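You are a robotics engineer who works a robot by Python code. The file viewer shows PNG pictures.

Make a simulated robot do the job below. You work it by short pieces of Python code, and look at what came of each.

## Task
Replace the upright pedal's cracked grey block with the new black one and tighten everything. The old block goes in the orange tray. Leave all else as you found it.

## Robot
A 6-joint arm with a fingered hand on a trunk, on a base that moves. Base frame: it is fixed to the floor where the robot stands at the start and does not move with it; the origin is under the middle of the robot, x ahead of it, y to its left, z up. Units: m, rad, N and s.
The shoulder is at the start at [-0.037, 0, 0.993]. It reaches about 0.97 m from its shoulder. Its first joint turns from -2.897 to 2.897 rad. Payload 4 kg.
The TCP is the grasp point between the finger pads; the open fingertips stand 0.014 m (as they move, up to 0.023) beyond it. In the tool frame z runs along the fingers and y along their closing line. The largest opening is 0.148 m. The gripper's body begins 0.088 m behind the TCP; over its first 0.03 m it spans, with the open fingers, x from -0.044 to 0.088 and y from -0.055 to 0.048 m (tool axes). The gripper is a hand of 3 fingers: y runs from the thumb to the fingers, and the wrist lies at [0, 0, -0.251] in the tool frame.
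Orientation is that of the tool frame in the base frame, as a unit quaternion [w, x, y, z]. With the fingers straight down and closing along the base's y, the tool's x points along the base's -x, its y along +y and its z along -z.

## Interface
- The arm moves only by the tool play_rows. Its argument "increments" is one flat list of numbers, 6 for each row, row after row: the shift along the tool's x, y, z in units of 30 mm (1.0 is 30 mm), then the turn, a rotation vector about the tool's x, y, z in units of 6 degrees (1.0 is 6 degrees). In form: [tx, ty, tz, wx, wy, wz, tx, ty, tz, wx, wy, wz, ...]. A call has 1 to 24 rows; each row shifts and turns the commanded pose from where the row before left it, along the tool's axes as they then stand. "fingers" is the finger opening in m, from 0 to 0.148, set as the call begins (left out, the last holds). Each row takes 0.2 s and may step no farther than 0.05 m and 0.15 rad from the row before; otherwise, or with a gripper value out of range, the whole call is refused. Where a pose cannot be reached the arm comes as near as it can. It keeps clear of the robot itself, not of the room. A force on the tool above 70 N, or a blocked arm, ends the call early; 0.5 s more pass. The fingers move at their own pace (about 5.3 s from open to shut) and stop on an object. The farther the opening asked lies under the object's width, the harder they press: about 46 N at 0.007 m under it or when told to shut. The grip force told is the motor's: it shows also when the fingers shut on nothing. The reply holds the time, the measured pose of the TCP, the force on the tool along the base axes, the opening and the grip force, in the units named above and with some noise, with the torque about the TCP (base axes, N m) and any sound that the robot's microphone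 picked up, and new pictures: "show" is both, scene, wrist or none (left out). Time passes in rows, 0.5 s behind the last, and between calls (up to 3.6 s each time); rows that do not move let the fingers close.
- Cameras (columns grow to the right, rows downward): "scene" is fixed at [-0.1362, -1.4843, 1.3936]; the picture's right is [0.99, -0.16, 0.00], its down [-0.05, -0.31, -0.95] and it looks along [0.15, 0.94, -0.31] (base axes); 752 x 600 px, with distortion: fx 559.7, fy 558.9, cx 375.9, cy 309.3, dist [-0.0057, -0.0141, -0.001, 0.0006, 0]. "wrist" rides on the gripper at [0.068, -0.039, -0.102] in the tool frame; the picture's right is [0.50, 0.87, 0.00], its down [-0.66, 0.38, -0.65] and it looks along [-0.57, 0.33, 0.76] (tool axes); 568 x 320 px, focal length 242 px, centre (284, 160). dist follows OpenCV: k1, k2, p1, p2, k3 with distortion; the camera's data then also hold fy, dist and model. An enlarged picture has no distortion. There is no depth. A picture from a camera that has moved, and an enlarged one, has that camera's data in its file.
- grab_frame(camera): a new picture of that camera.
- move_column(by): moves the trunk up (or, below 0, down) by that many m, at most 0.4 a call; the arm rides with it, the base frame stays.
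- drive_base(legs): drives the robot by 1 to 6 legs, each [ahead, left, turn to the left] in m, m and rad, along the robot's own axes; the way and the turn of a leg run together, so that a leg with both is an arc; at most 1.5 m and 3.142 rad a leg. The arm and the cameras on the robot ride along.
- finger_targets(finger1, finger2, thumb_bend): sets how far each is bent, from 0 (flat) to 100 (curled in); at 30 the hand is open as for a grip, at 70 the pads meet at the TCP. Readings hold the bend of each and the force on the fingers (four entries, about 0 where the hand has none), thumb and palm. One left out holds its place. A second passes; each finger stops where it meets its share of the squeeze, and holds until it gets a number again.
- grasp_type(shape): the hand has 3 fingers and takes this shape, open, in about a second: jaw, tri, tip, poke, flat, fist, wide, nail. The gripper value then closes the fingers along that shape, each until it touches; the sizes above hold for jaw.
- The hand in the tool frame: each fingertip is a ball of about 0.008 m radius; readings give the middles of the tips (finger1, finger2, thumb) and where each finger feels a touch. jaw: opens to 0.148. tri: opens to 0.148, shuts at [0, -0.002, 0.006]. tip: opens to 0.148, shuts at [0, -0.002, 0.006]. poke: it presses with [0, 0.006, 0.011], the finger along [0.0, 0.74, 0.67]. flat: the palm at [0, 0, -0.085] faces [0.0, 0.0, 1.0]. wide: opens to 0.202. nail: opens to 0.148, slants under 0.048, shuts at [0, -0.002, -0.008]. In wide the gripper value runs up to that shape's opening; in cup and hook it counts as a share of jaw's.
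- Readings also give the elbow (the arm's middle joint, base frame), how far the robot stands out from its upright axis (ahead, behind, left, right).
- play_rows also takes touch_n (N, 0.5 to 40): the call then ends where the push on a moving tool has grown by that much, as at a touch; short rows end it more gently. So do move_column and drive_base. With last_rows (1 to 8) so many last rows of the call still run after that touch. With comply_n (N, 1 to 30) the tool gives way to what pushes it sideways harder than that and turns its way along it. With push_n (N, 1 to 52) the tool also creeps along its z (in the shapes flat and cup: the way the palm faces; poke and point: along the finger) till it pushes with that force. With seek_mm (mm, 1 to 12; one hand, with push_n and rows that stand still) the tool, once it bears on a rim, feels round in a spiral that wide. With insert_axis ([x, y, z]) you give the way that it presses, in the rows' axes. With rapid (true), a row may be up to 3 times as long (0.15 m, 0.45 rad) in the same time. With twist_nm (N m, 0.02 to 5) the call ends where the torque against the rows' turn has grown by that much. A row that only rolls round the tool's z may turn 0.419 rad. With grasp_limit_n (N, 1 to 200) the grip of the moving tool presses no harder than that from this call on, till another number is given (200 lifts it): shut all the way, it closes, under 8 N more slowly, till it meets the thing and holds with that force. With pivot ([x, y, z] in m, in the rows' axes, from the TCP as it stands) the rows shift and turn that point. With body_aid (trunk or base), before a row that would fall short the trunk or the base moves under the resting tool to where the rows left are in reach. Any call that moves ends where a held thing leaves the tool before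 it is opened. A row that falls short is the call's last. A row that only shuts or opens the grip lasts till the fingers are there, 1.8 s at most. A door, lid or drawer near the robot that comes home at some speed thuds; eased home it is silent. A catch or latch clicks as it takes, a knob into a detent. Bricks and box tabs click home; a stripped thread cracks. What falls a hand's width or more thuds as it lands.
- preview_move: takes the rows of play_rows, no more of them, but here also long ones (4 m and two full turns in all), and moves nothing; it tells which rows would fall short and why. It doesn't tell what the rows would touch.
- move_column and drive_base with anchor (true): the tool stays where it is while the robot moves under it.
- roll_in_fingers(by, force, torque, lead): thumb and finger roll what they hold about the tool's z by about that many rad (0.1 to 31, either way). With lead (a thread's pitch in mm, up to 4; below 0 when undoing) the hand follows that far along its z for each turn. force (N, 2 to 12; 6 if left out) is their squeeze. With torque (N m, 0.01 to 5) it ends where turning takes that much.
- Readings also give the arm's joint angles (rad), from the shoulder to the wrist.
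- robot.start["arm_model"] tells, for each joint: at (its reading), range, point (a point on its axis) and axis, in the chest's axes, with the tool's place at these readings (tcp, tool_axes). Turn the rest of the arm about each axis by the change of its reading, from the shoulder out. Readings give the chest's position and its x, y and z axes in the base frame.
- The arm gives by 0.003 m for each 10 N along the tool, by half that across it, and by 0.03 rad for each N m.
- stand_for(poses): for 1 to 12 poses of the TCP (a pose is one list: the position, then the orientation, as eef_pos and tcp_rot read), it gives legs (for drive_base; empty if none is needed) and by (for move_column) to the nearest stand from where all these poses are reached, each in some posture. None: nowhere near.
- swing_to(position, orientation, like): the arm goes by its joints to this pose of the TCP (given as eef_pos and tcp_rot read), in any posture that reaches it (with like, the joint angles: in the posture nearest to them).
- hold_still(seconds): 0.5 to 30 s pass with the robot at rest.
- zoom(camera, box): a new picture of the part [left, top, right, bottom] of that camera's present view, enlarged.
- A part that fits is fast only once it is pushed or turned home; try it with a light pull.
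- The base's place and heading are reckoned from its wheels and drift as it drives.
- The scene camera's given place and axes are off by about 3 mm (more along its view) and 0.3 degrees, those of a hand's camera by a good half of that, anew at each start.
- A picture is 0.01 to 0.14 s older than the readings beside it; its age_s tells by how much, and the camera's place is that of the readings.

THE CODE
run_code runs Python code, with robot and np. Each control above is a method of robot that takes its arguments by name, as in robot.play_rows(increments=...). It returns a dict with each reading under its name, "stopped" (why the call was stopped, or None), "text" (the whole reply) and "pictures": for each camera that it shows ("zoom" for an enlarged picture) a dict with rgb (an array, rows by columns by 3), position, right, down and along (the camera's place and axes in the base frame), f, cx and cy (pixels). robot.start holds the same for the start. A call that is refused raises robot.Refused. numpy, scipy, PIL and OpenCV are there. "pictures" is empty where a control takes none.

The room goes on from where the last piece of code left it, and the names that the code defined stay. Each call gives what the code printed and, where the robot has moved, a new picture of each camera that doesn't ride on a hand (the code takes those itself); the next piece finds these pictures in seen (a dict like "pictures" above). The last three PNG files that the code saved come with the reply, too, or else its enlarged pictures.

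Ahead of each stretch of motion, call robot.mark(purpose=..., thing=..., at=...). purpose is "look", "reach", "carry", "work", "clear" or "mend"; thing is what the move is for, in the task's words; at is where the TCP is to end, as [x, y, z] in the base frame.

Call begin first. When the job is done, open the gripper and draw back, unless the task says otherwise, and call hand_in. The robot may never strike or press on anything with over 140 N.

Request:
begin()

```text
The code runs in /workdir/runs/start0.
time_s: 0.0
eef_pos: [0.3042, 0.1619, 1.1044]
tcp_rot: [0.0, -0.001, 1.0, 0.0]
contact_force: [-0.4, 0.1, 1.2]
moment: [-0.03, 0.0, 0.0]
grip_width: 0.1479
grip_force: 0.1
shape: jaw
bend: [30.0, 30.0, 30.0]
finger forces: [0.0, 0.1, 0.1, 0.0, 0.0, 0.0]
fingertips: [[0.0711, 0.0414, 0.0062], [-0.0709, 0.0401, 0.0063], [-0.0007, -0.0825, 0.0066]]
joint angles: [-0.552, -0.194, 0.0, 1.738, -0.106, 1.426, -1.012]
elbow: [0.0073, -0.0181, 1.3676]
trunk travel left (down, up): [-0.142, 0.174]
robot x, y, heading: [-0.0004, 0.0015, 0.0]
stands out: [0.388, 0.316, 0.357, 0.26]
chest position: [-0.0668, -0.0005, 0.9997]
chest axes: [[0.98, 0.0, -0.1988], [0.0, 1.0, 0.0], [0.1988, 0.0, 0.98]]
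at 0 s; pictures: scene
```

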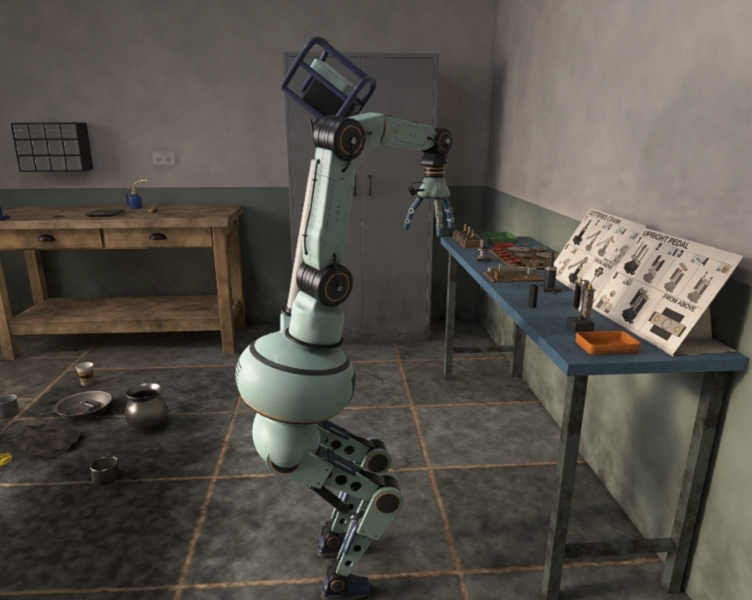

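```python
from PIL import Image
import cv2
def save(p,name):
    Image.fromarray(np.asarray(p['rgb']).astype(np.uint8)).save(name)
print(robot.start.keys())
print(robot.start['arm_model'])
r=robot.zoom(camera='scene',box=[600,215,752,365]); save(r['pictures']['zoom'],'z1.png'); print(r['text'])
r=robot.zoom(camera='scene',box=[510,250,650,370]); save(r['pictures']['zoom'],'z2.png')
r=robot.zoom(camera='scene',box=[440,200,570,300]); save(r['pictures']['zoom'],'z3.png')
print({k:v for k,v in r['pictures']['zoom'].items() if k!='rgb'}, r['pictures']['zoom']['rgb'].shape)
```

```text
dict_keys(['stopped', 'text', 'time_s', 'eef_pos', 'tcp_rot', 'contact_force', 'moment', 'grip_width', 'grip_force', 'shape', 'bend', 'finger forces', 'fingertips', 'joint angles', 'elbow', 'trunk travel left (down, up)', 'robot x, y, heading', 'stands out', 'chest position', 'chest axes', 'pictures', 'arm_model'])
{'at': [-0.55205, -0.19373, 0.0, 1.73905, -0.10559, 1.42593, -1.01229], 'range': [[-2.86234, 2.86234], [-1.46608, 2.05949], [0.0, 0.0], [0.03491, 2.56563], [-2.86234, 2.86234], [-2.00713, 2.00713], [-3.00197, 3.00197]], 'point': [[0.03, 0.0, -0.1675], [0.03, 0.0, 0.0], [0.0116, -0.0113, 0.1102], [0.0004, -0.0182, 0.3747], [0.0937, 0.0392, 0.4155], [0.2937, 0.1625, 0.4215], [0.3077, 0.1625, 0.3529]], 'axis': [[0.0, 0.0, -1.0], [-0.5244, 0.8514, 0.0], [0.0, 0.0, 0.0], [-0.5244, 0.8514, 0.0], [0.8512, 0.5243, 0.0254], [-0.5192, 0.8481, -0.1054], [0.1988, 0.0, -0.98]], 'slides': [False, False, False, False, False, False, False], 'tcp': [0.3436, 0.1624, 0.1758], 'tool_axes': [[-0.98, 0.0, -0.1988], [0.0, 1.0, 0.0], [0.1988, 0.0, -0.98]]}
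3.97 times; it has an f, cx and cy of its own
{'position': array([-0.1362, -1.4843,  1.3936]), 'right': array([ 0.9875, -0.1574,  0.    ]), 'down': array([-0.0492, -0.3085, -0.9499]), 'along': array([ 0.1496,  0.9381, -0.3124]), 'f': 3236.5, 'cx': -370.5, 'cy': 642.4, 'age_s': 0.058} (599, 752, 3)
at 0 s; pictures: z1.png, z2.png, z3.png
```

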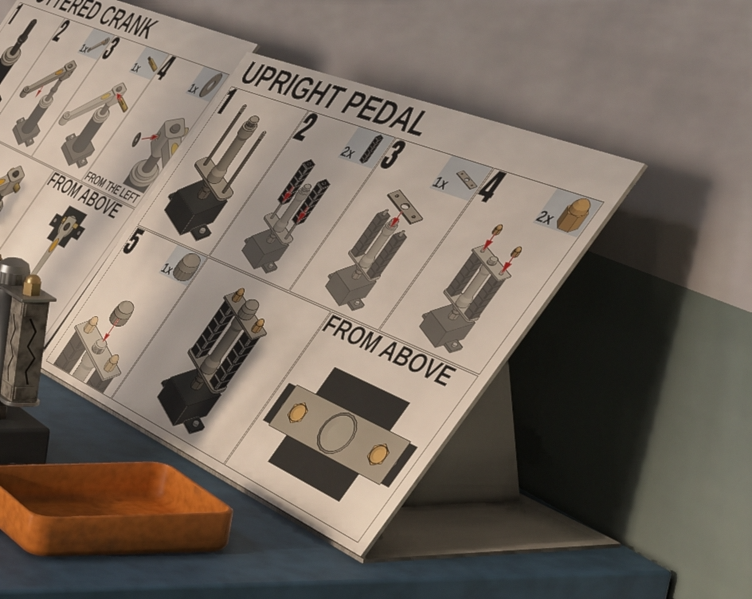

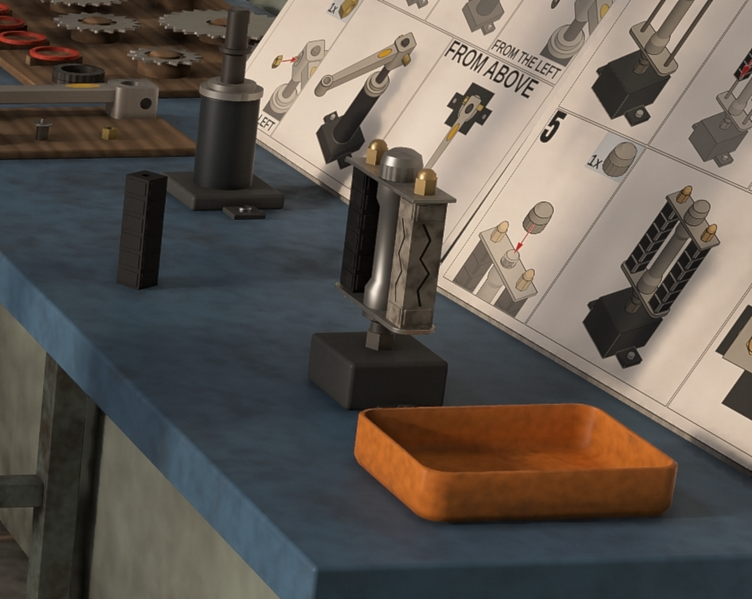

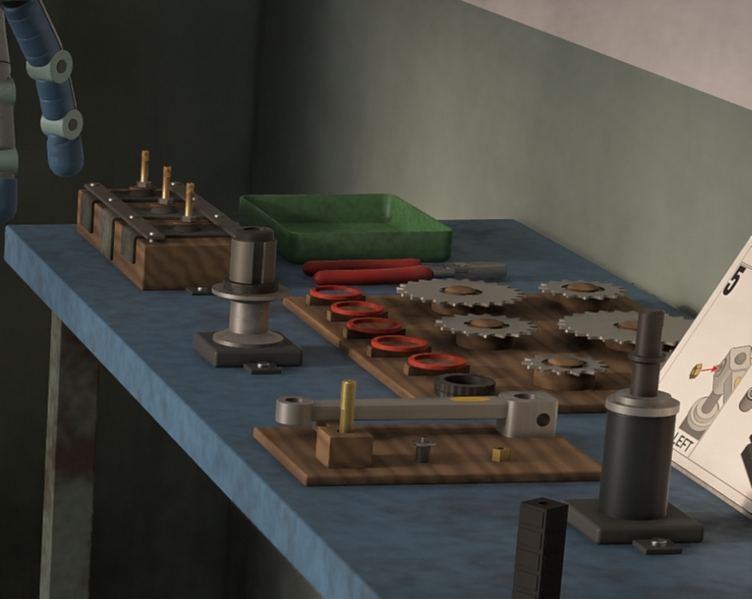

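```python
r=robot.zoom(camera='scene',box=[620,235,735,310]); save(r['pictures']['zoom'],'z1.png'); print(r['text'])
r=robot.zoom(camera='scene',box=[595,270,700,350]); save(r['pictures']['zoom'],'z2.png')
r=robot.zoom(camera='scene',box=[545,272,620,337]); save(r['pictures']['zoom'],'z3.png'); Z0=r['pictures']['zoom']
print({k:v for k,v in r['pictures']['zoom'].items() if k!='rgb'}, r['pictures']['zoom']['rgb'].shape)
```

```text
6.48 times; it has an f, cx and cy of its own
{'position': array([-0.1362, -1.4843,  1.3936]), 'right': array([ 0.9875, -0.1574,  0.    ]), 'down': array([-0.0492, -0.3085, -0.9499]), 'along': array([ 0.1496,  0.9381, -0.3124]), 'f': 5140.0, 'cx': -1522.5, 'cy': 342.5, 'age_s': 0.058} (599, 752, 3)
at 0 s; pictures: z1.png, z2.png, z3.png
```

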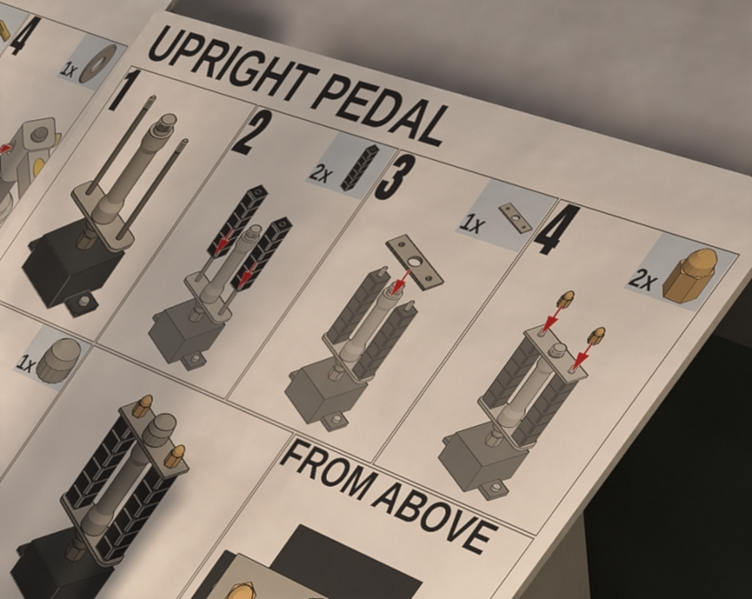

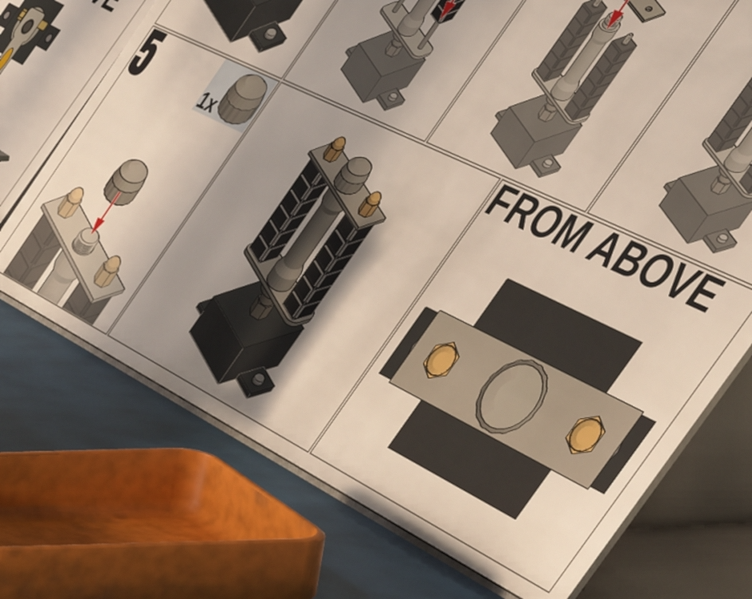

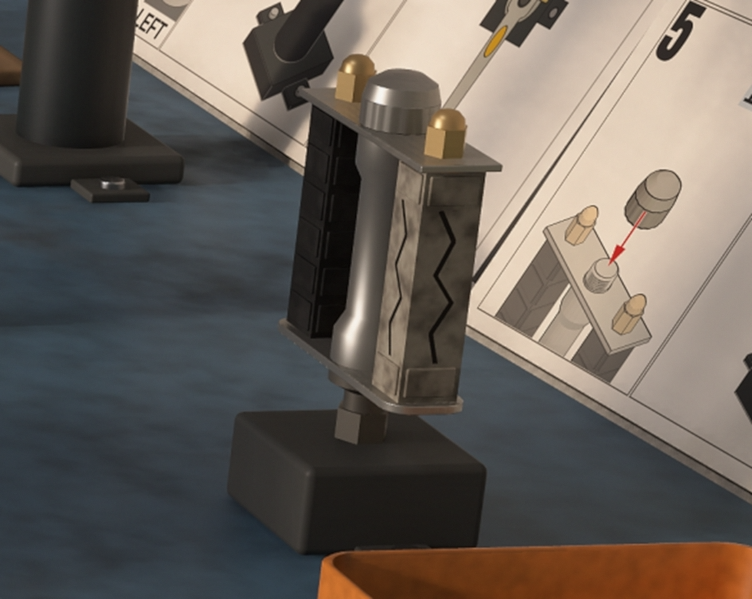

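```python
r=robot.grab_frame(camera='wrist'); W0=r['pictures']['wrist']; save(W0,'w.png'); print({k:v for k,v in W0.items() if k!='rgb'})
r=robot.zoom(camera='scene',box=[505,270,565,318]); save(r['pictures']['zoom'],'z2.png'); Z1=r['pictures']['zoom']
print({k:v for k,v in Z1.items() if k!='rgb'})
```

```text
{'position': array([0.2371, 0.1232, 1.2054]), 'right': array([-5.007e-01,  8.656e-01,  6.000e-04]), 'down': array([0.6543, 0.378 , 0.655 ]), 'along': array([ 0.5669,  0.3283, -0.7556]), 'f': 242.1, 'cx': 284.0, 'cy': 160.0, 'age_s': 0.033}
{'position': array([-0.1362, -1.4843,  1.3936]), 'right': array([ 0.9875, -0.1574,  0.    ]), 'down': array([-0.0492, -0.3085, -0.9499]), 'along': array([ 0.1496,  0.9381, -0.3124]), 'f': 6966.8, 'cx': -1604.4, 'cy': 489.3, 'age_s': 0.058}
at 0 s; pictures: w.png, z2.png
```

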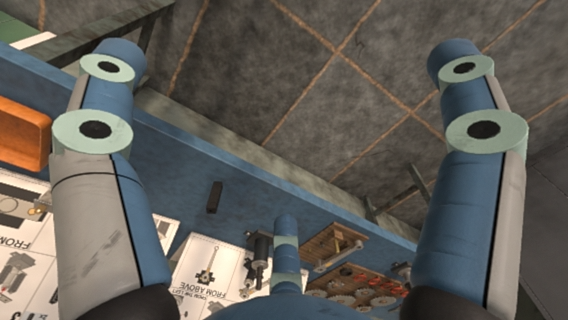

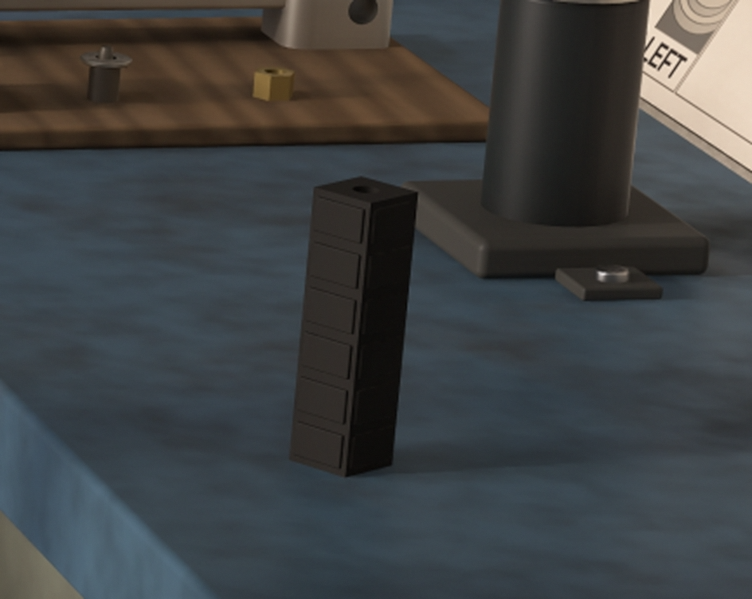

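```python
from scipy.spatial.transform import Rotation as Rot
def ray(p,u,v):
    d=np.array(p['along'])+np.array(p['right'])*(u-p['cx'])/p['f']+np.array(p['down'])*(v-p['cy'])/p.get('fy',p['f'])
    return np.array(p['position']),d/np.linalg.norm(d)
def tri(*rays):
    A=np.zeros((3,3));b=np.zeros(3)
    for o,d in rays:
        M=np.eye(3)-np.outer(d,d);A+=M;b+=M@o
    x=np.linalg.solve(A,b)
    return x,[float(np.linalg.norm(np.cross(x-o,d))) for o,d in rays]
def onz(p,u,v,z):
    o,d=ray(p,u,v);return o+d*(z-o[2])/d[2]
def proj(p,X):
    d=np.array(X)-np.array(p['position']);z=d@np.array(p['along'])
    return np.array([p['cx']+p['f']*(d@np.array(p['right']))/z,p['cy']+p.get('fy',p['f'])*(d@np.array(p['down']))/z])
def zoom(cam,box,name=None):
    r=robot.zoom(camera=cam,box=[int(round(b)) for b in box]);p=r['pictures']['zoom']
    if name: save(p,name)
    return p
np.set_printoptions(precision=4,suppress=True)
W1=zoom('wrist',[170,170,270,226],'z1.png');print(W1['rgb'].shape,W1['f'])
W2=zoom('wrist',[0,170,100,240],'z2.png')
W3=zoom('wrist',[0,0,284,200],'z3.png')
```

```text
(320, 568, 3) 1375.3
at 0 s; pictures: z1.png, z2.png, z3.png
```

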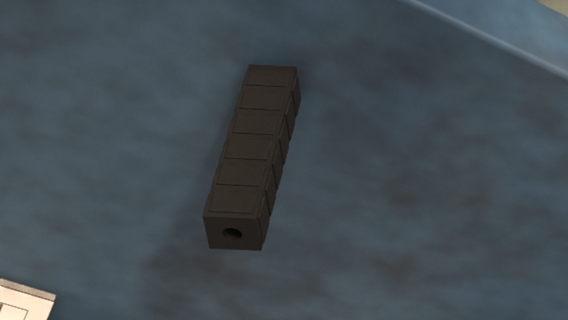

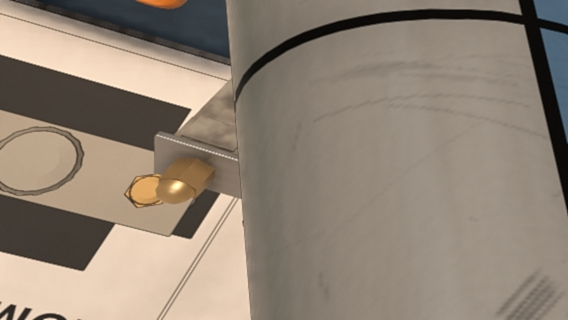

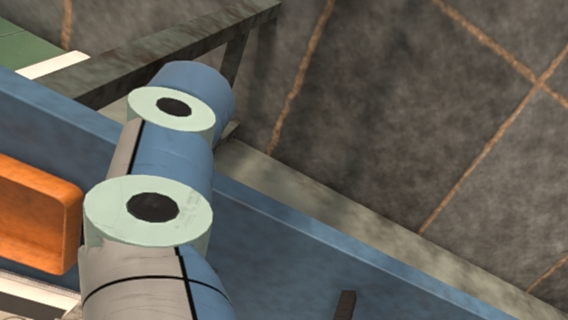

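```python
bt,e=tri(ray(W1,232,233),ray(Z1,366,189));print('block top',bt,e)
nt,e=tri(ray(W2,177,187),ray(Z0,447,122));print('near nut dome',nt,e)
# block corners
for uv in [(314,187),(361,177),(418,191),(371,202)]: print('top',onz(Z1,*uv,bt[2]))
for uv in [(204,218),(259,219),(262,250),(210,248)]: print('topW',onz(W1,*uv,bt[2]))
# bottom of front corner
c=onz(Z1,371,202,bt[2])
for z in np.arange(bt[2]-0.1,bt[2]-0.05,0.005): print(z,proj(Z1,[c[0],c[1],z]))
```

```text
block top [0.6645 0.1966 0.8928] [0.003004214542092591, 0.0030042145420926384]
near nut dome [ 0.7115 -0.0608  0.9612] [0.0018020035549595678, 0.001802003554959483]
top [0.6461 0.1927 0.8928]
top [0.6626 0.2    0.8928]
top [0.6717 0.1847 0.8928]
top [0.6549 0.1765 0.8928]
topW [0.6662 0.1854 0.8928]
topW [0.6568 0.2029 0.8928]
topW [0.6739 0.2101 0.8928]
topW [0.6824 0.193  0.8928]
0.7928358201620792 [338.216  561.7101]
0.7978358201620792 [339.8452 544.005 ]
0.8028358201620792 [341.4771 526.2702]
0.8078358201620792 [343.1118 508.5056]
0.8128358201620792 [344.7492 490.7111]
0.8178358201620792 [346.3893 472.8867]
0.8228358201620792 [348.0323 455.0323]
0.8278358201620792 [349.678  437.1477]
0.8328358201620792 [351.3265 419.233 ]
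0.8378358201620792 [352.9777 401.2881]
at 0 s; pictures: none, as the robot has not moved
```

```python
S=robot.start['pictures']['scene']
zt=0.817
for n,uv in [('corner near',(568,364)),('corner far',(441,237)),('back',(748,360)),('board bl',(673,356)),('board mid',(592,309))]: print(n,onz(S,*uv,zt))
for n,uv in [('tray',(576,332)),('tray',(621,331)),('tray',(641,343)),('tray',(590,345))]: print(n,onz(S,*uv,zt+0.025))
for z in [0.947,0.95]:
  for n,uv in [('nl',(424,167)),('nr',(502,165)),('fl',(298,87)),('nutN',(444,153)),('nutF',(353,97)),('cap',(398,125))]: print(n,onz(Z0,*uv,z))
q=[0,0,1,0]
r=robot.stand_for(poses=[[0.71,-0.03,0.95]+q,[0.71,-0.06,1.08]+q,[0.66,0.19,0.88]+q,[0.66,0.19,1.05]+q,[0.68,-0.2,0.86]+q,[0.63,0.05,0.825]+q]);print(r['text'])
zoom('scene',[570,273,605,300],'z1.png')
zoom('scene',[592,283,627,315],'z2.png')
zoom('scene',[620,240,660,280],'z3.png');
```

```text
corner near [ 0.5518 -0.2697  0.817 ]
corner far [0.6878 1.4355 0.817 ]
back [ 1.0235 -0.319   0.817 ]
board bl [ 0.8494 -0.2645  0.817 ]
board mid [0.8453 0.1379 0.817 ]
tray [ 0.6506 -0.1181  0.842 ]
tray [ 0.78   -0.1306  0.842 ]
tray [ 0.7805 -0.2235  0.842 ]
tray [ 0.6388 -0.2155  0.842 ]
nl [ 0.7017 -0.0661  0.947 ]
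nr [ 0.7267 -0.0679  0.947 ]
fl [0.7089 0.0275 0.947 ]
nutN [ 0.7159 -0.0525  0.947 ]
nutF [0.7206 0.0132 0.947 ]
cap [ 0.718  -0.0203  0.947 ]
nl [ 0.696  -0.0757  0.95  ]
nr [ 0.7209 -0.0774  0.95  ]
fl [0.7032 0.0174 0.95  ]
nutN [ 0.7102 -0.0622  0.95  ]
nutF [0.7148 0.0032 0.95  ]
cap [ 0.7123 -0.0301  0.95  ]
legs: [[0.225, 0.0, 0.0]]
by: 0.1
at 0 s; pictures: scene, z1.png, z2.png, z3.png
```

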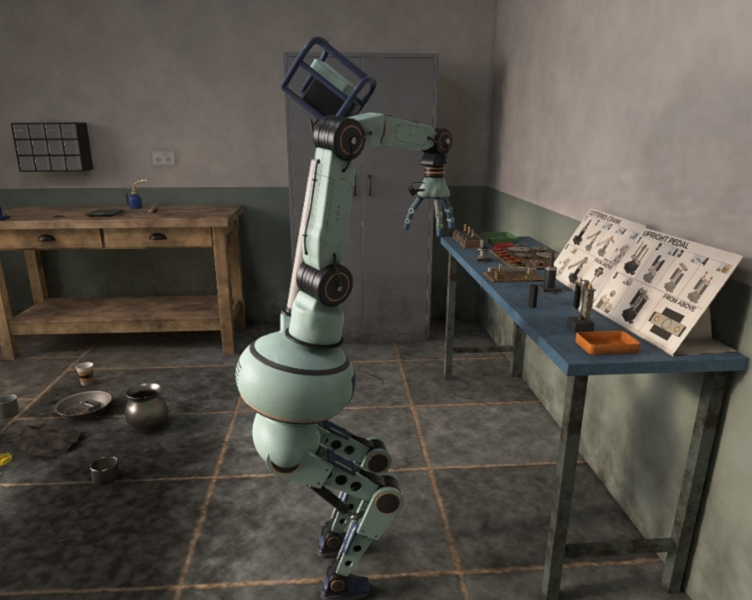

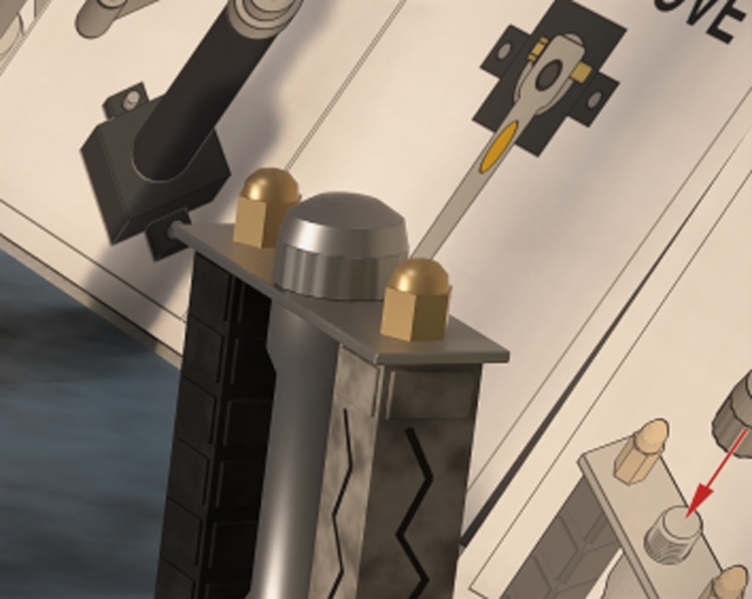

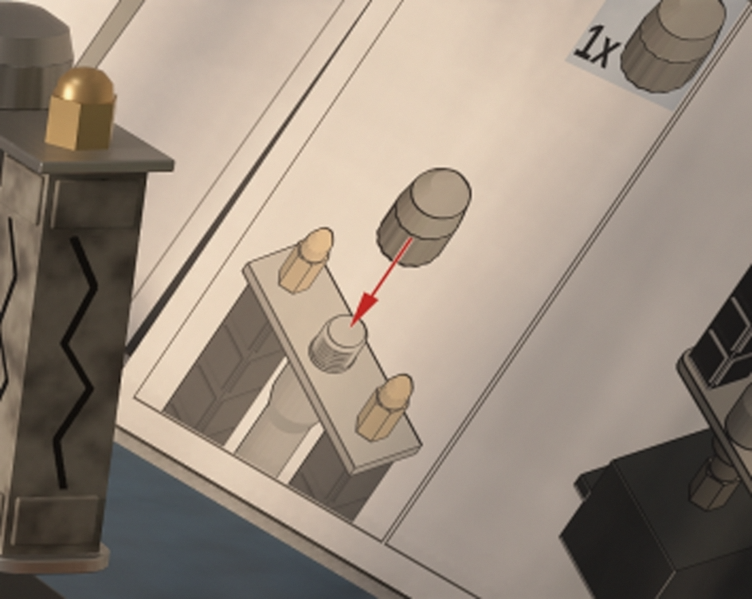

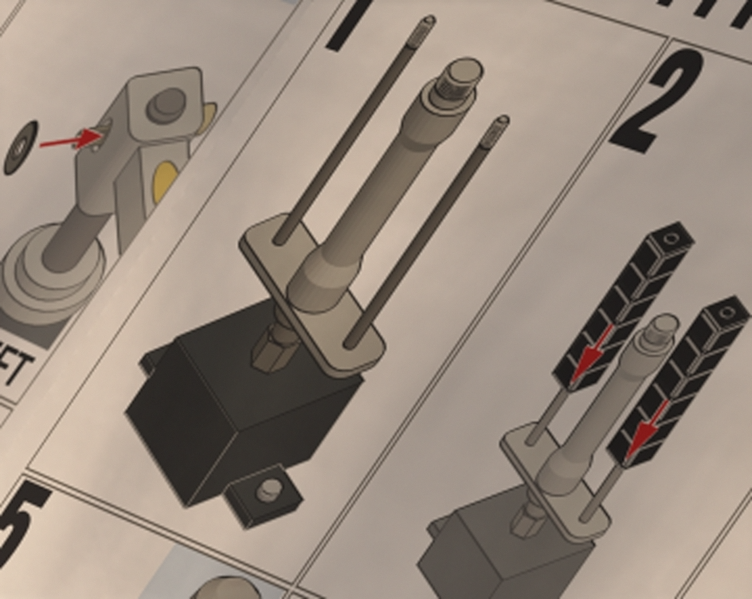

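```python
from scipy.optimize import least_squares
AM=robot.start['arm_model']
def fk(q,cp,cR):
    R=np.eye(3);t=np.zeros(3)
    for i in range(7):
        a=np.array(AM['axis'][i]);p=np.array(AM['point'][i])
        if np.linalg.norm(a)<0.5: continue
        Ri=Rot.from_rotvec(a/np.linalg.norm(a)*(q[i]-AM['at'][i])).as_matrix()
        t=t+R@(p-Ri@p);R=R@Ri
    return cp+cR@(R@np.array(AM['tcp'])+t),cR@R@np.array(AM['tool_axes']).T
cp=np.array(robot.start['chest position']);cR=np.array(robot.start['chest axes']).T
print(fk(AM['at'],cp,cR))
def Rdown(yaw_deg):
    return Rot.from_euler('z',yaw_deg,degrees=True).as_matrix()@np.diag([-1.,1,-1])
def ik(P,R,cp,cR,q0=None):
    q0=np.array(AM['at'] if q0 is None else q0)
    def f(q):
        p,r=fk(q,cp,cR);return np.r_[p-P,0.3*Rot.from_matrix(r@R.T).as_rotvec(),q[2]]
    s=least_squares(f,q0);return s.x,np.linalg.norm(s.fun)
for dx,dz in [(0.225,0.1),(0.28,0.1),(0.28,0.0),(0.3,0.05)]:
    print(dx,dz)
    for P in [[0.71,-0.03,0.95],[0.71,-0.06,1.08],[0.66,0.19,0.88],[0.66,0.19,1.05],[0.71,-0.18,0.86],[0.63,0.05,0.825]]:
        print('  ',P,*ik(np.array(P),Rdown(0),cp+[dx,0,dz],cR))
for uv,y in [((405,502),-0.1),((391,460),0.1),((370,590),-0.1),((354,380),0)]:
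    o,d=ray(S,*uv);print(o+d*(y-o[1])/d[1])
# board top
o,d=ray(S,742,256);print(o+d*(-0.275-o[1])/d[1])
```

```text
(array([0.3049, 0.1619, 1.1037]), array([[-0.9999,  0.    , -0.    ],
       [ 0.    ,  1.    ,  0.    ],
       [-0.    ,  0.    , -0.9999]]))
0.225 0.1
   [0.71, -0.03, 0.95] [ 0.0599  0.3624  0.      1.6947  0.0153  0.8847 -1.639 ] 1.8334075178458193e-08
   [0.71, -0.06, 1.08] [ 0.1271  0.2276 -0.      1.5105  0.027   1.205  -1.7049] 2.4849205351501485e-10
   [0.66, 0.19, 0.88] [-0.3961  0.4631  0.      1.7879 -0.1181  0.7089 -1.0918] 9.229250713514734e-12
   [0.66, 0.19, 1.05] [-0.4243  0.2243  0.      1.6288 -0.0917  1.1072 -1.1128] 2.944215324147525e-10
   [0.71, -0.18, 0.86] [ 0.3391  0.5801  0.      1.6171  0.0963  0.7576 -1.9736] 3.113967370031496e-14
   [0.63, 0.05, 0.825] [-0.1152  0.4531 -0.      2.0283 -0.0514  0.4617 -1.4117] 3.1624925536267347e-10
0.28 0.1
   [0.71, -0.03, 0.95] [ 0.0672  0.2437 -0.      1.9032  0.0187  0.795  -1.6496] 1.96507270912824e-09
   [0.71, -0.06, 1.08] [ 0.1436  0.0869  0.      1.7218  0.0314  1.1348 -1.7247] 4.246843285749165e-12
   [0.66, 0.19, 0.88] [-0.4429  0.373  -0.      1.9762 -0.148   0.6162 -1.0144] 8.965055621417743e-12
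   [0.66, 0.19, 1.05] [-0.4779  0.1038 -0.      1.8165 -0.1059  1.0455 -1.0477] 8.03049448136111e-12
   [0.71, -0.18, 0.86] [ 0.3758  0.4829 -0.      1.8259  0.1208  0.6498 -2.036 ] 7.905294408592554e-09
   [0.63, 0.05, 0.825] [-0.1312  0.3776  0.      2.2135 -0.0754  0.3528 -1.3712] 7.085219020799278e-10
0.28 0.0
   [0.71, -0.03, 0.95] [ 0.0704  0.1072 -0.      1.7829  0.0161  1.0517 -1.6477] 2.2216365665366214e-12
   [0.71, -0.06, 1.08] [ 0.1508  0.0362 -0.      1.4987  0.0302  1.4088 -1.7234] 1.5101539877147416e-13
   [0.66, 0.19, 0.88] [-0.4629  0.1946 -0.      1.9088 -0.1172  0.8619 -1.0393] 2.0303102734046154e-09
   [0.66, 0.19, 1.05] [-0.5009  0.0301  0.      1.6193 -0.0988  1.3172 -1.0533] 4.391489429157836e-15
   [0.71, -0.18, 0.86] [ 0.3913  0.3113  0.      1.7747  0.0991  0.8726 -2.0187] 3.6759044529523574e-10
   [0.63, 0.05, 0.825] [-0.1383  0.1363  0.      2.1868 -0.0472  0.6206 -1.3967] 1.70927368663455e-11
0.3 0.05
   [0.71, -0.03, 0.95] [ 0.0721  0.1226  0.      1.9229  0.0183  0.8965 -1.6527] 1.496299497937764e-11
   [0.71, -0.06, 1.08] [ 0.1545  0.0008 -0.      1.6915  0.0322  1.2515 -1.7323] 7.541410911986671e-14
   [0.66, 0.19, 0.88] [-0.4732  0.2429 -0.      2.0157 -0.1396  0.7091 -0.9993] 1.5892423799366988e-14
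   [0.66, 0.19, 1.05] [-0.5129  0.0142  0.      1.7901 -0.1064  1.1644 -1.0242] 1.5441751313950464e-14
   [0.71, -0.18, 0.86] [ 0.3993  0.3554 -0.      1.8799  0.1168  0.7248 -2.0504] 6.414545764790981e-12
   [0.63, 0.05, 0.825] [-0.142   0.2193  0.      2.2751 -0.0648  0.4498 -1.373 ] 1.120539914198966e-08
[ 0.173 -0.1    0.318]
[0.1673 0.1    0.3348]
[ 0.0657 -0.1     0.0011]
[0.0355 0.     0.6843]
[ 0.9831 -0.275   1.0833]
at 0 s; pictures: none, as the robot has not moved
```

```python
robot.mark(purpose='reach',thing="upright pedal's dust cap",at=[0.584,0.162,1.104])
r=robot.grasp_type(shape='tip');print(r['text'])
r=robot.drive_base(legs=[[0.28,0,0]]);print(r['text']);last=r
r=robot.grab_frame(camera='wrist'); WA=r['pictures']['wrist']; save(WA,'w.png')
```

```text
time_s: 0.9
eef_pos: [0.3042, 0.162, 1.1044]
tcp_rot: [0.0, -0.001, 1.0, 0.0]
contact_force: [0.3, 0.4, -0.3]
moment: [0.01, -0.01, 0.0]
grip_width: 0.1479
grip_force: 0.0
shape: tip
bend: [30.0, 30.0, 30.0]
finger forces: [0.1, 0.0, 0.1, 0.0, 0.0, 0.0]
fingertips: [[0.0711, 0.0414, 0.0062], [-0.0709, 0.0401, 0.0063], [-0.0007, -0.0825, 0.0066]]
joint angles: [-0.552, -0.194, 0.0, 1.738, -0.105, 1.426, -1.012]
elbow: [0.0073, -0.0181, 1.3676]
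trunk travel left (down, up): [-0.142, 0.174]
robot x, y, heading: [-0.0004, 0.0015, 0.0]
stands out: [0.388, 0.316, 0.357, 0.26]
chest position: [-0.0668, -0.0005, 0.9997]
chest axes: [[0.98, 0.0, -0.1988], [0.0, 1.0, 0.0], [0.1988, 0.0, 0.98]]
time_s: 3.1
eef_pos: [0.578, 0.1645, 1.104]
tcp_rot: [0.0, -0.002, 1.0, 0.0]
contact_force: [0.8, 0.3, -0.5]
moment: [-0.02, 0.02, -0.01]
grip_width: 0.1479
grip_force: 0.0
shape: tip
bend: [30.0, 30.0, 30.0]
finger forces: [0.0, 0.0, 0.1, 0.1, 0.0, 0.1]
fingertips: [[0.0711, 0.0414, 0.0062], [-0.0709, 0.0401, 0.0063], [-0.0007, -0.0825, 0.0066]]
joint angles: [-0.552, -0.194, 0.0, 1.738, -0.106, 1.426, -1.012]
elbow: [0.2804, -0.0157, 1.367]
trunk travel left (down, up): [-0.142, 0.174]
robot x, y, heading: [0.2751, 0.0011, 0.002]
stands out: [0.388, 0.316, 0.357, 0.26]
chest position: [0.2063, 0.0022, 0.9993]
chest axes: [[0.98, 0.001, -0.1991], [-0.001, 1.0, 0.0], [0.1991, 0.0002, 0.98]]
at 3 s; pictures: scene, w.png
```

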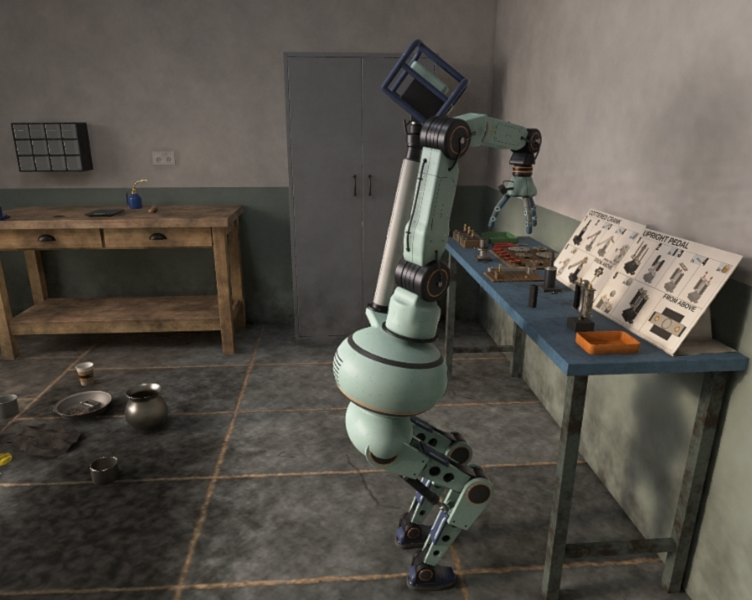

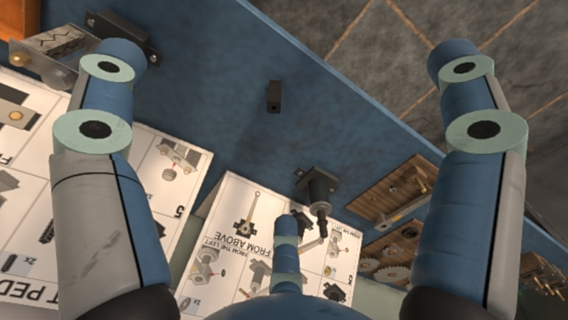

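```python
def zat(cam,X,w,name=None):
    p=robot.grab_frame(camera=cam)['pictures'][cam]
    u,v=proj(p,X);H,Wd=p['rgb'].shape[:2];h=w*H/Wd
    l=min(max(u-w/2,0),Wd-w);t=min(max(v-h/2,0),H-h)
    return zoom(cam,[l,t,l+w,t+h],name)
def big(p,name,s=2,gamma=1.0,marks=()):
    im=np.asarray(p['rgb']).astype(np.float32)/255
    im=(im**gamma*255).astype(np.uint8)
    im=cv2.resize(im,None,fx=s,fy=s,interpolation=cv2.INTER_CUBIC)
    for X in marks:
        u,v=proj(p,X)*s
        cv2.drawMarker(im,(int(round(u)),int(round(v))),(0,255,0),cv2.MARKER_CROSS,9,1)
    Image.fromarray(im).save(name)
WA1=zoom('wrist',[227,70,322,124]);big(WA1,'z1.png',gamma=0.6)
WA2=zoom('wrist',[0,20,130,95]);big(WA2,'z2.png')
```

```text
at 3 s; pictures: z1.png, z2.png
```

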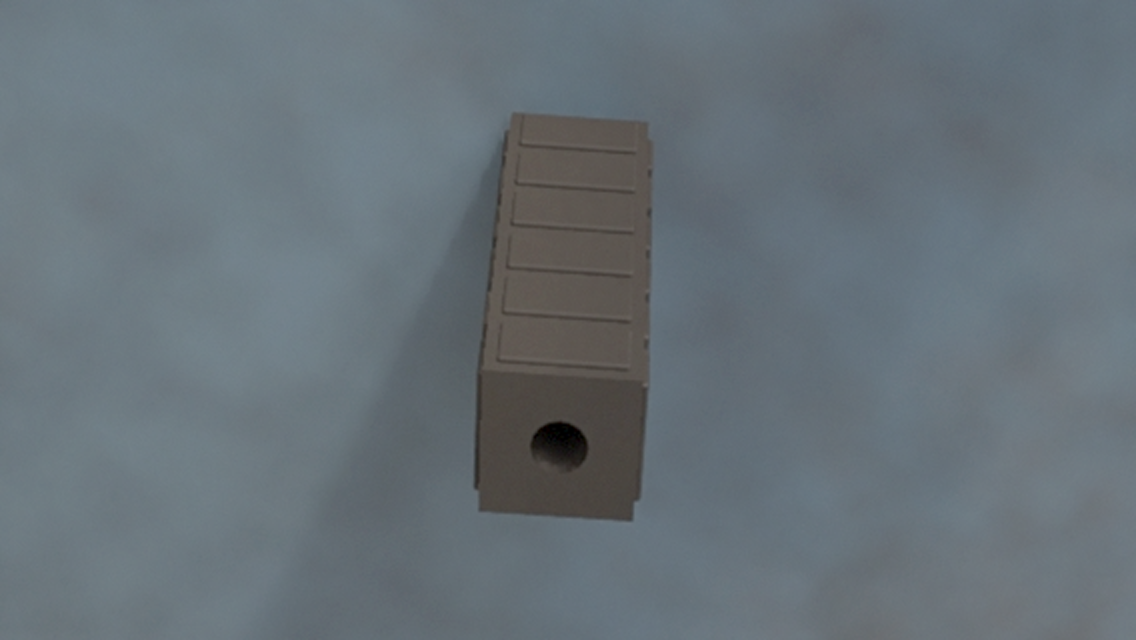

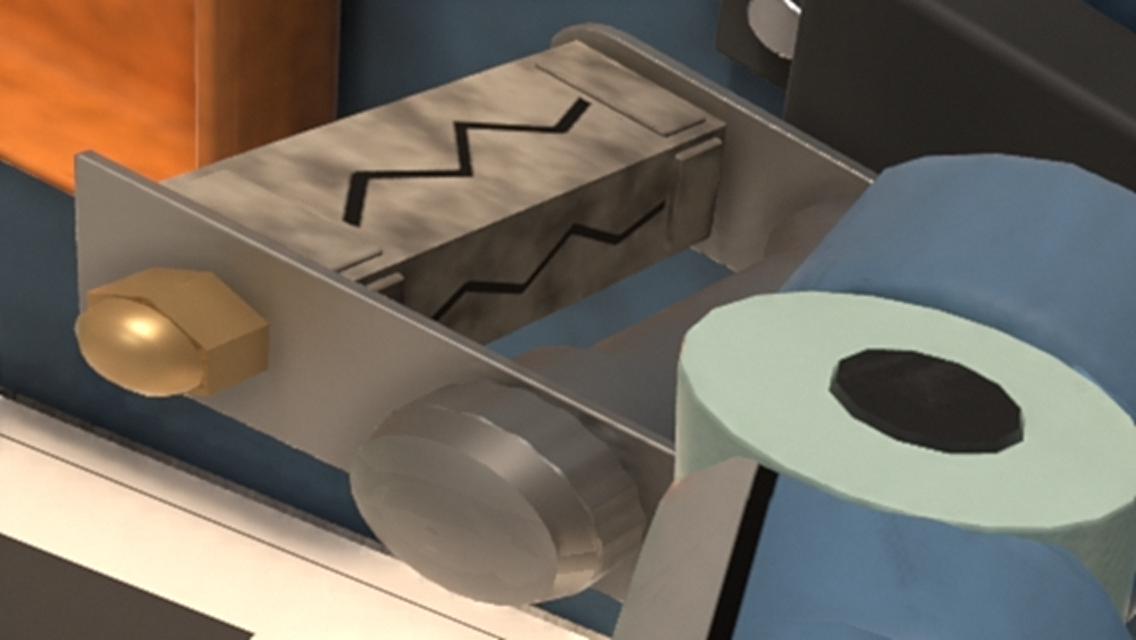

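```python
print(tri(ray(WA1,559/2,447/2),ray(Z1,366,189)),tri(ray(WA1,559/2,447/2),ray(W1,232,233)))
print(tri(ray(WA2,142/2,345/2),ray(Z0,447,124)),tri(ray(WA2,142/2,345/2),ray(W2,177,187)))
def pose(r):
    w,x,y,z=r['tcp_rot'];return np.array(r['eef_pos'],float),Rot.from_quat([x,y,z,w]).as_matrix()
def yawof(R):
    M=R@np.diag([-1.,1,-1]);return np.degrees(np.arctan2(M[1,0],M[0,0]))
def brief(r):
    P,R=pose(r)
    print('t',r['time_s'],'P',P,'yaw %.1f'%yawof(R),'z-axis',R[:2,2],'F',r['contact_force'],'M',r['moment'],'w',r['grip_width'],'gf',r['grip_force'],'ff',r['finger forces'],'stop',r['stopped'])
    known=('time_s','eef_pos','tcp_rot','contact_force','moment','grip_width','grip_force','shape','bend','finger forces','joint angles','elbow','trunk travel','robot x','stands out','chest')
    for l in r['text'].split('\n'):
        if not l.startswith(known): print('   ',l)
Pc,Rc=pose(last)
def rows_for(poses,P0,R0):
    inc=[];P,R=P0,R0
    for Pn,Rn in poses:
        inc+=list(R.T@(Pn-P)/0.03)+list(Rot.from_matrix(R.T@Rn).as_rotvec()/np.radians(6));P,R=Pn,Rn
    return [float(x) for x in inc]
def plan(wps,Rend,v=0.15,w=0.55,blend=0.02,nmin=1):
    pts=[Pc.copy()]+[np.array(p,float) for p in wps]
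    dense=[pts[0]]
    for i in range(1,len(pts)-1):
        a,b,c=pts[i-1],pts[i],pts[i+1]
        la,lc=np.linalg.norm(a-b),np.linalg.norm(c-b)
        A=b+(a-b)/la*min(blend,la*0.5);C=b+(c-b)/lc*min(blend,lc*0.5)
        dense+=[(1-t)**2*A+2*t*(1-t)*b+t*t*C for t in np.linspace(0,1,12)]
    dense.append(pts[-1]);dense=np.array(dense)
    s=np.r_[0,np.cumsum(np.linalg.norm(np.diff(dense,axis=0),axis=1)+1e-9)]
    rv=Rot.from_matrix(Rc.T@Rend).as_rotvec()
    n=int(min(24,max(nmin,np.ceil(1.3*s[-1]/(v*0.2)),np.ceil(1.3*np.linalg.norm(rv)/(w*0.2)))))
    t=(np.arange(n)+0.5)/n;vel=np.minimum(1,np.minimum(t,1-t)/0.23);f=np.cumsum(vel)/vel.sum()
    return [(np.array([np.interp(x*s[-1],s,dense[:,k]) for k in range(3)]),Rc@Rot.from_rotvec(rv*x).as_matrix()) for x in f]
def go(wps,yaw=None,R=None,v=0.15,blend=0.02,nmin=1,still=0,quiet=False,**kw):
    global Pc,Rc,last
    Rend=R if R is not None else (Rc if yaw is None else Rdown(yaw))
    ps=plan(wps,Rend,v=v,blend=blend,nmin=nmin)
    inc=rows_for(ps,Pc,Rc)+[0.0]*6*min(still,24-len(ps))
    r=robot.play_rows(increments=inc,**kw);last=r
    if r['stopped'] or 'push_n' in kw or 'comply_n' in kw: Pc,Rc=pose(r)
    else: Pc,Rc=ps[-1]
    if not quiet: brief(r)
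    return r
robot.mark(purpose='reach',thing="upright pedal's dust cap",at=[0.712,-0.03,1.0])
r=go([[0.712,-0.03,1.04],[0.712,-0.03,1.0]],yaw=-34.3,v=0.14,fingers=0.06,show='wrist')
WB=r['pictures']['wrist'];big(WB,'w.png')
```

```text
(array([0.6657, 0.2006, 0.8896]), [0.0011580546264198922, 0.0011580546264199423]) (array([0.6626, 0.1971, 0.8982]), [0.0011987944527438272, 0.0011987944527438953])
(array([ 0.7123, -0.0602,  0.9598]), [0.0015312934300329047, 0.0015312934300328478]) (array([ 0.7126, -0.0603,  0.9623]), [0.0007050685424373545, 0.0007050685424373385])
t 6.1 P [ 0.7096 -0.0293  0.9998] yaw -34.4 z-axis [0.0031 0.0032] F [0.4, -0.6, -0.2] M [-0.02, -0.02, 0.02] w 0.0594 gf 0.1 ff [0.0, 0.0, 0.0, 0.0, 0.0, 0.0] stop None
    fingertips: [[0.0328, 0.0185, 0.0067], [-0.0334, 0.0184, 0.0054], [0.0001, -0.0381, 0.0059]]
    joints allow a turn about the tool's z of: [4.014, -1.92]
at 6 s; pictures: scene, w.png
```

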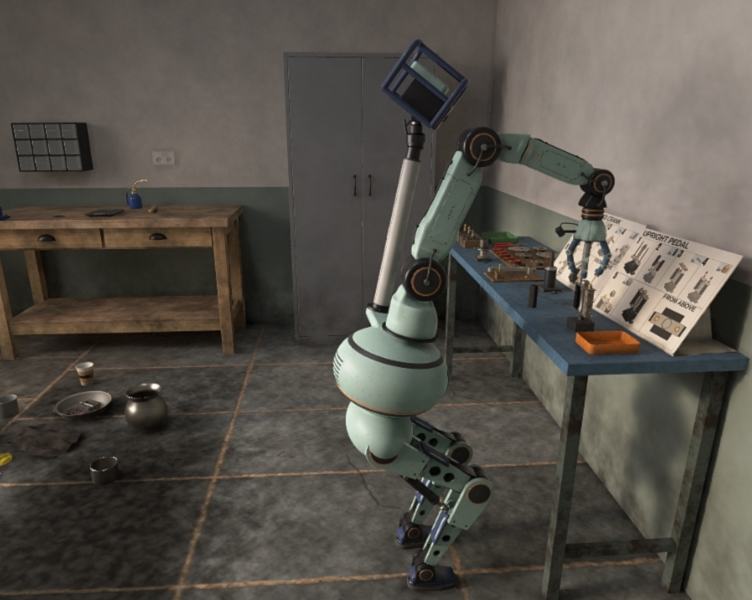

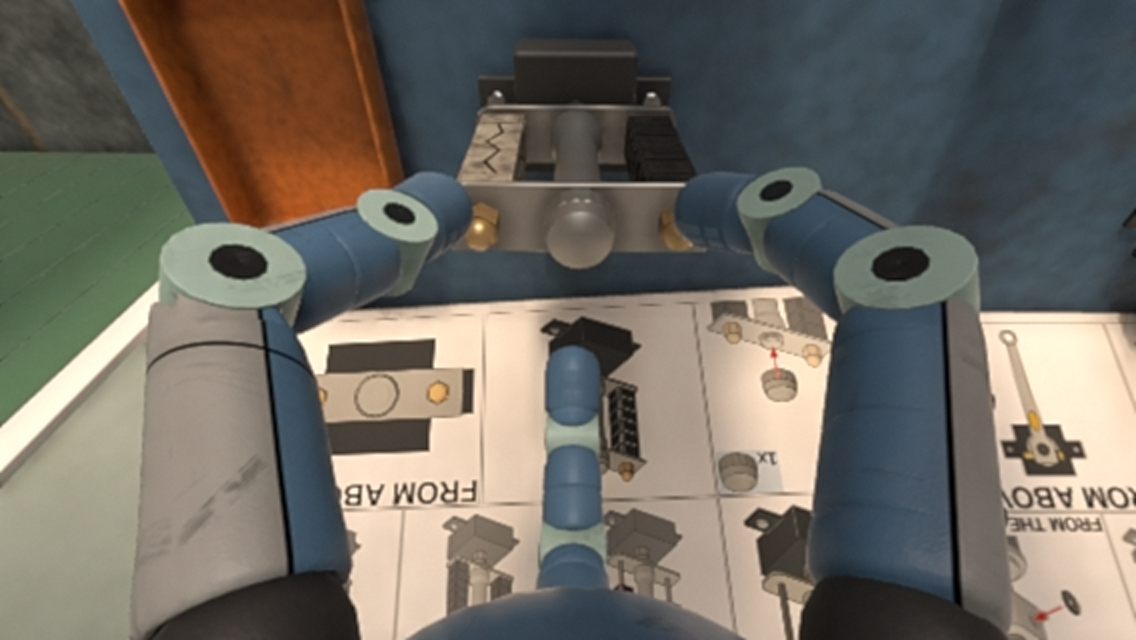

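```python
WB1=zoom('wrist',[222,72,358,148]);big(WB1,'z1.png')
WB2=zoom('wrist',[215,12,360,94]);big(WB2,'z2.png',gamma=0.7)
SB=zoom('scene',[555,245,620,300],'z3.png')
print({k:v for k,v in WB1.items() if k!='rgb'})
print(last['text'])
```

```text
{'position': array([ 0.6311, -0.0243,  1.103 ]), 'right': array([0.0796, 0.9968, 0.0035]), 'down': array([ 0.7535, -0.0626,  0.6544]), 'along': array([ 0.6525, -0.0495, -0.7561]), 'f': 1011.3, 'cx': 258.9, 'cy': 368.8, 'age_s': 0.022}
time_s: 6.1
eef_pos: [0.7096, -0.0293, 0.9998]
tcp_rot: [0.001, 0.296, 0.955, 0.002]
contact_force: [0.4, -0.6, -0.2]
moment: [-0.02, -0.02, 0.02]
grip_width: 0.0594
grip_force: 0.1
shape: tip
bend: [54.0, 54.0, 54.0]
finger forces: [0.0, 0.0, 0.0, 0.0, 0.0, 0.0]
fingertips: [[0.0328, 0.0185, 0.0067], [-0.0334, 0.0184, 0.0054], [0.0001, -0.0381, 0.0059]]
joint angles: [0.08, 0.079, 0.0, 1.67, 0.021, 1.194, -1.052]
elbow: [0.3789, -0.0017, 1.345]
joints allow a turn about the tool's z of: [4.014, -1.92]
trunk travel left (down, up): [-0.142, 0.174]
robot x, y, heading: [0.2756, 0.0011, 0.002]
stands out: [0.51, 0.316, 0.357, 0.26]
chest position: [0.2064, 0.0022, 0.9993]
chest axes: [[0.9801, 0.001, -0.1987], [-0.0011, 1.0, 0.0], [0.1987, 0.0002, 0.9801]]
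at 6 s; pictures: z1.png, z2.png, z3.png
```

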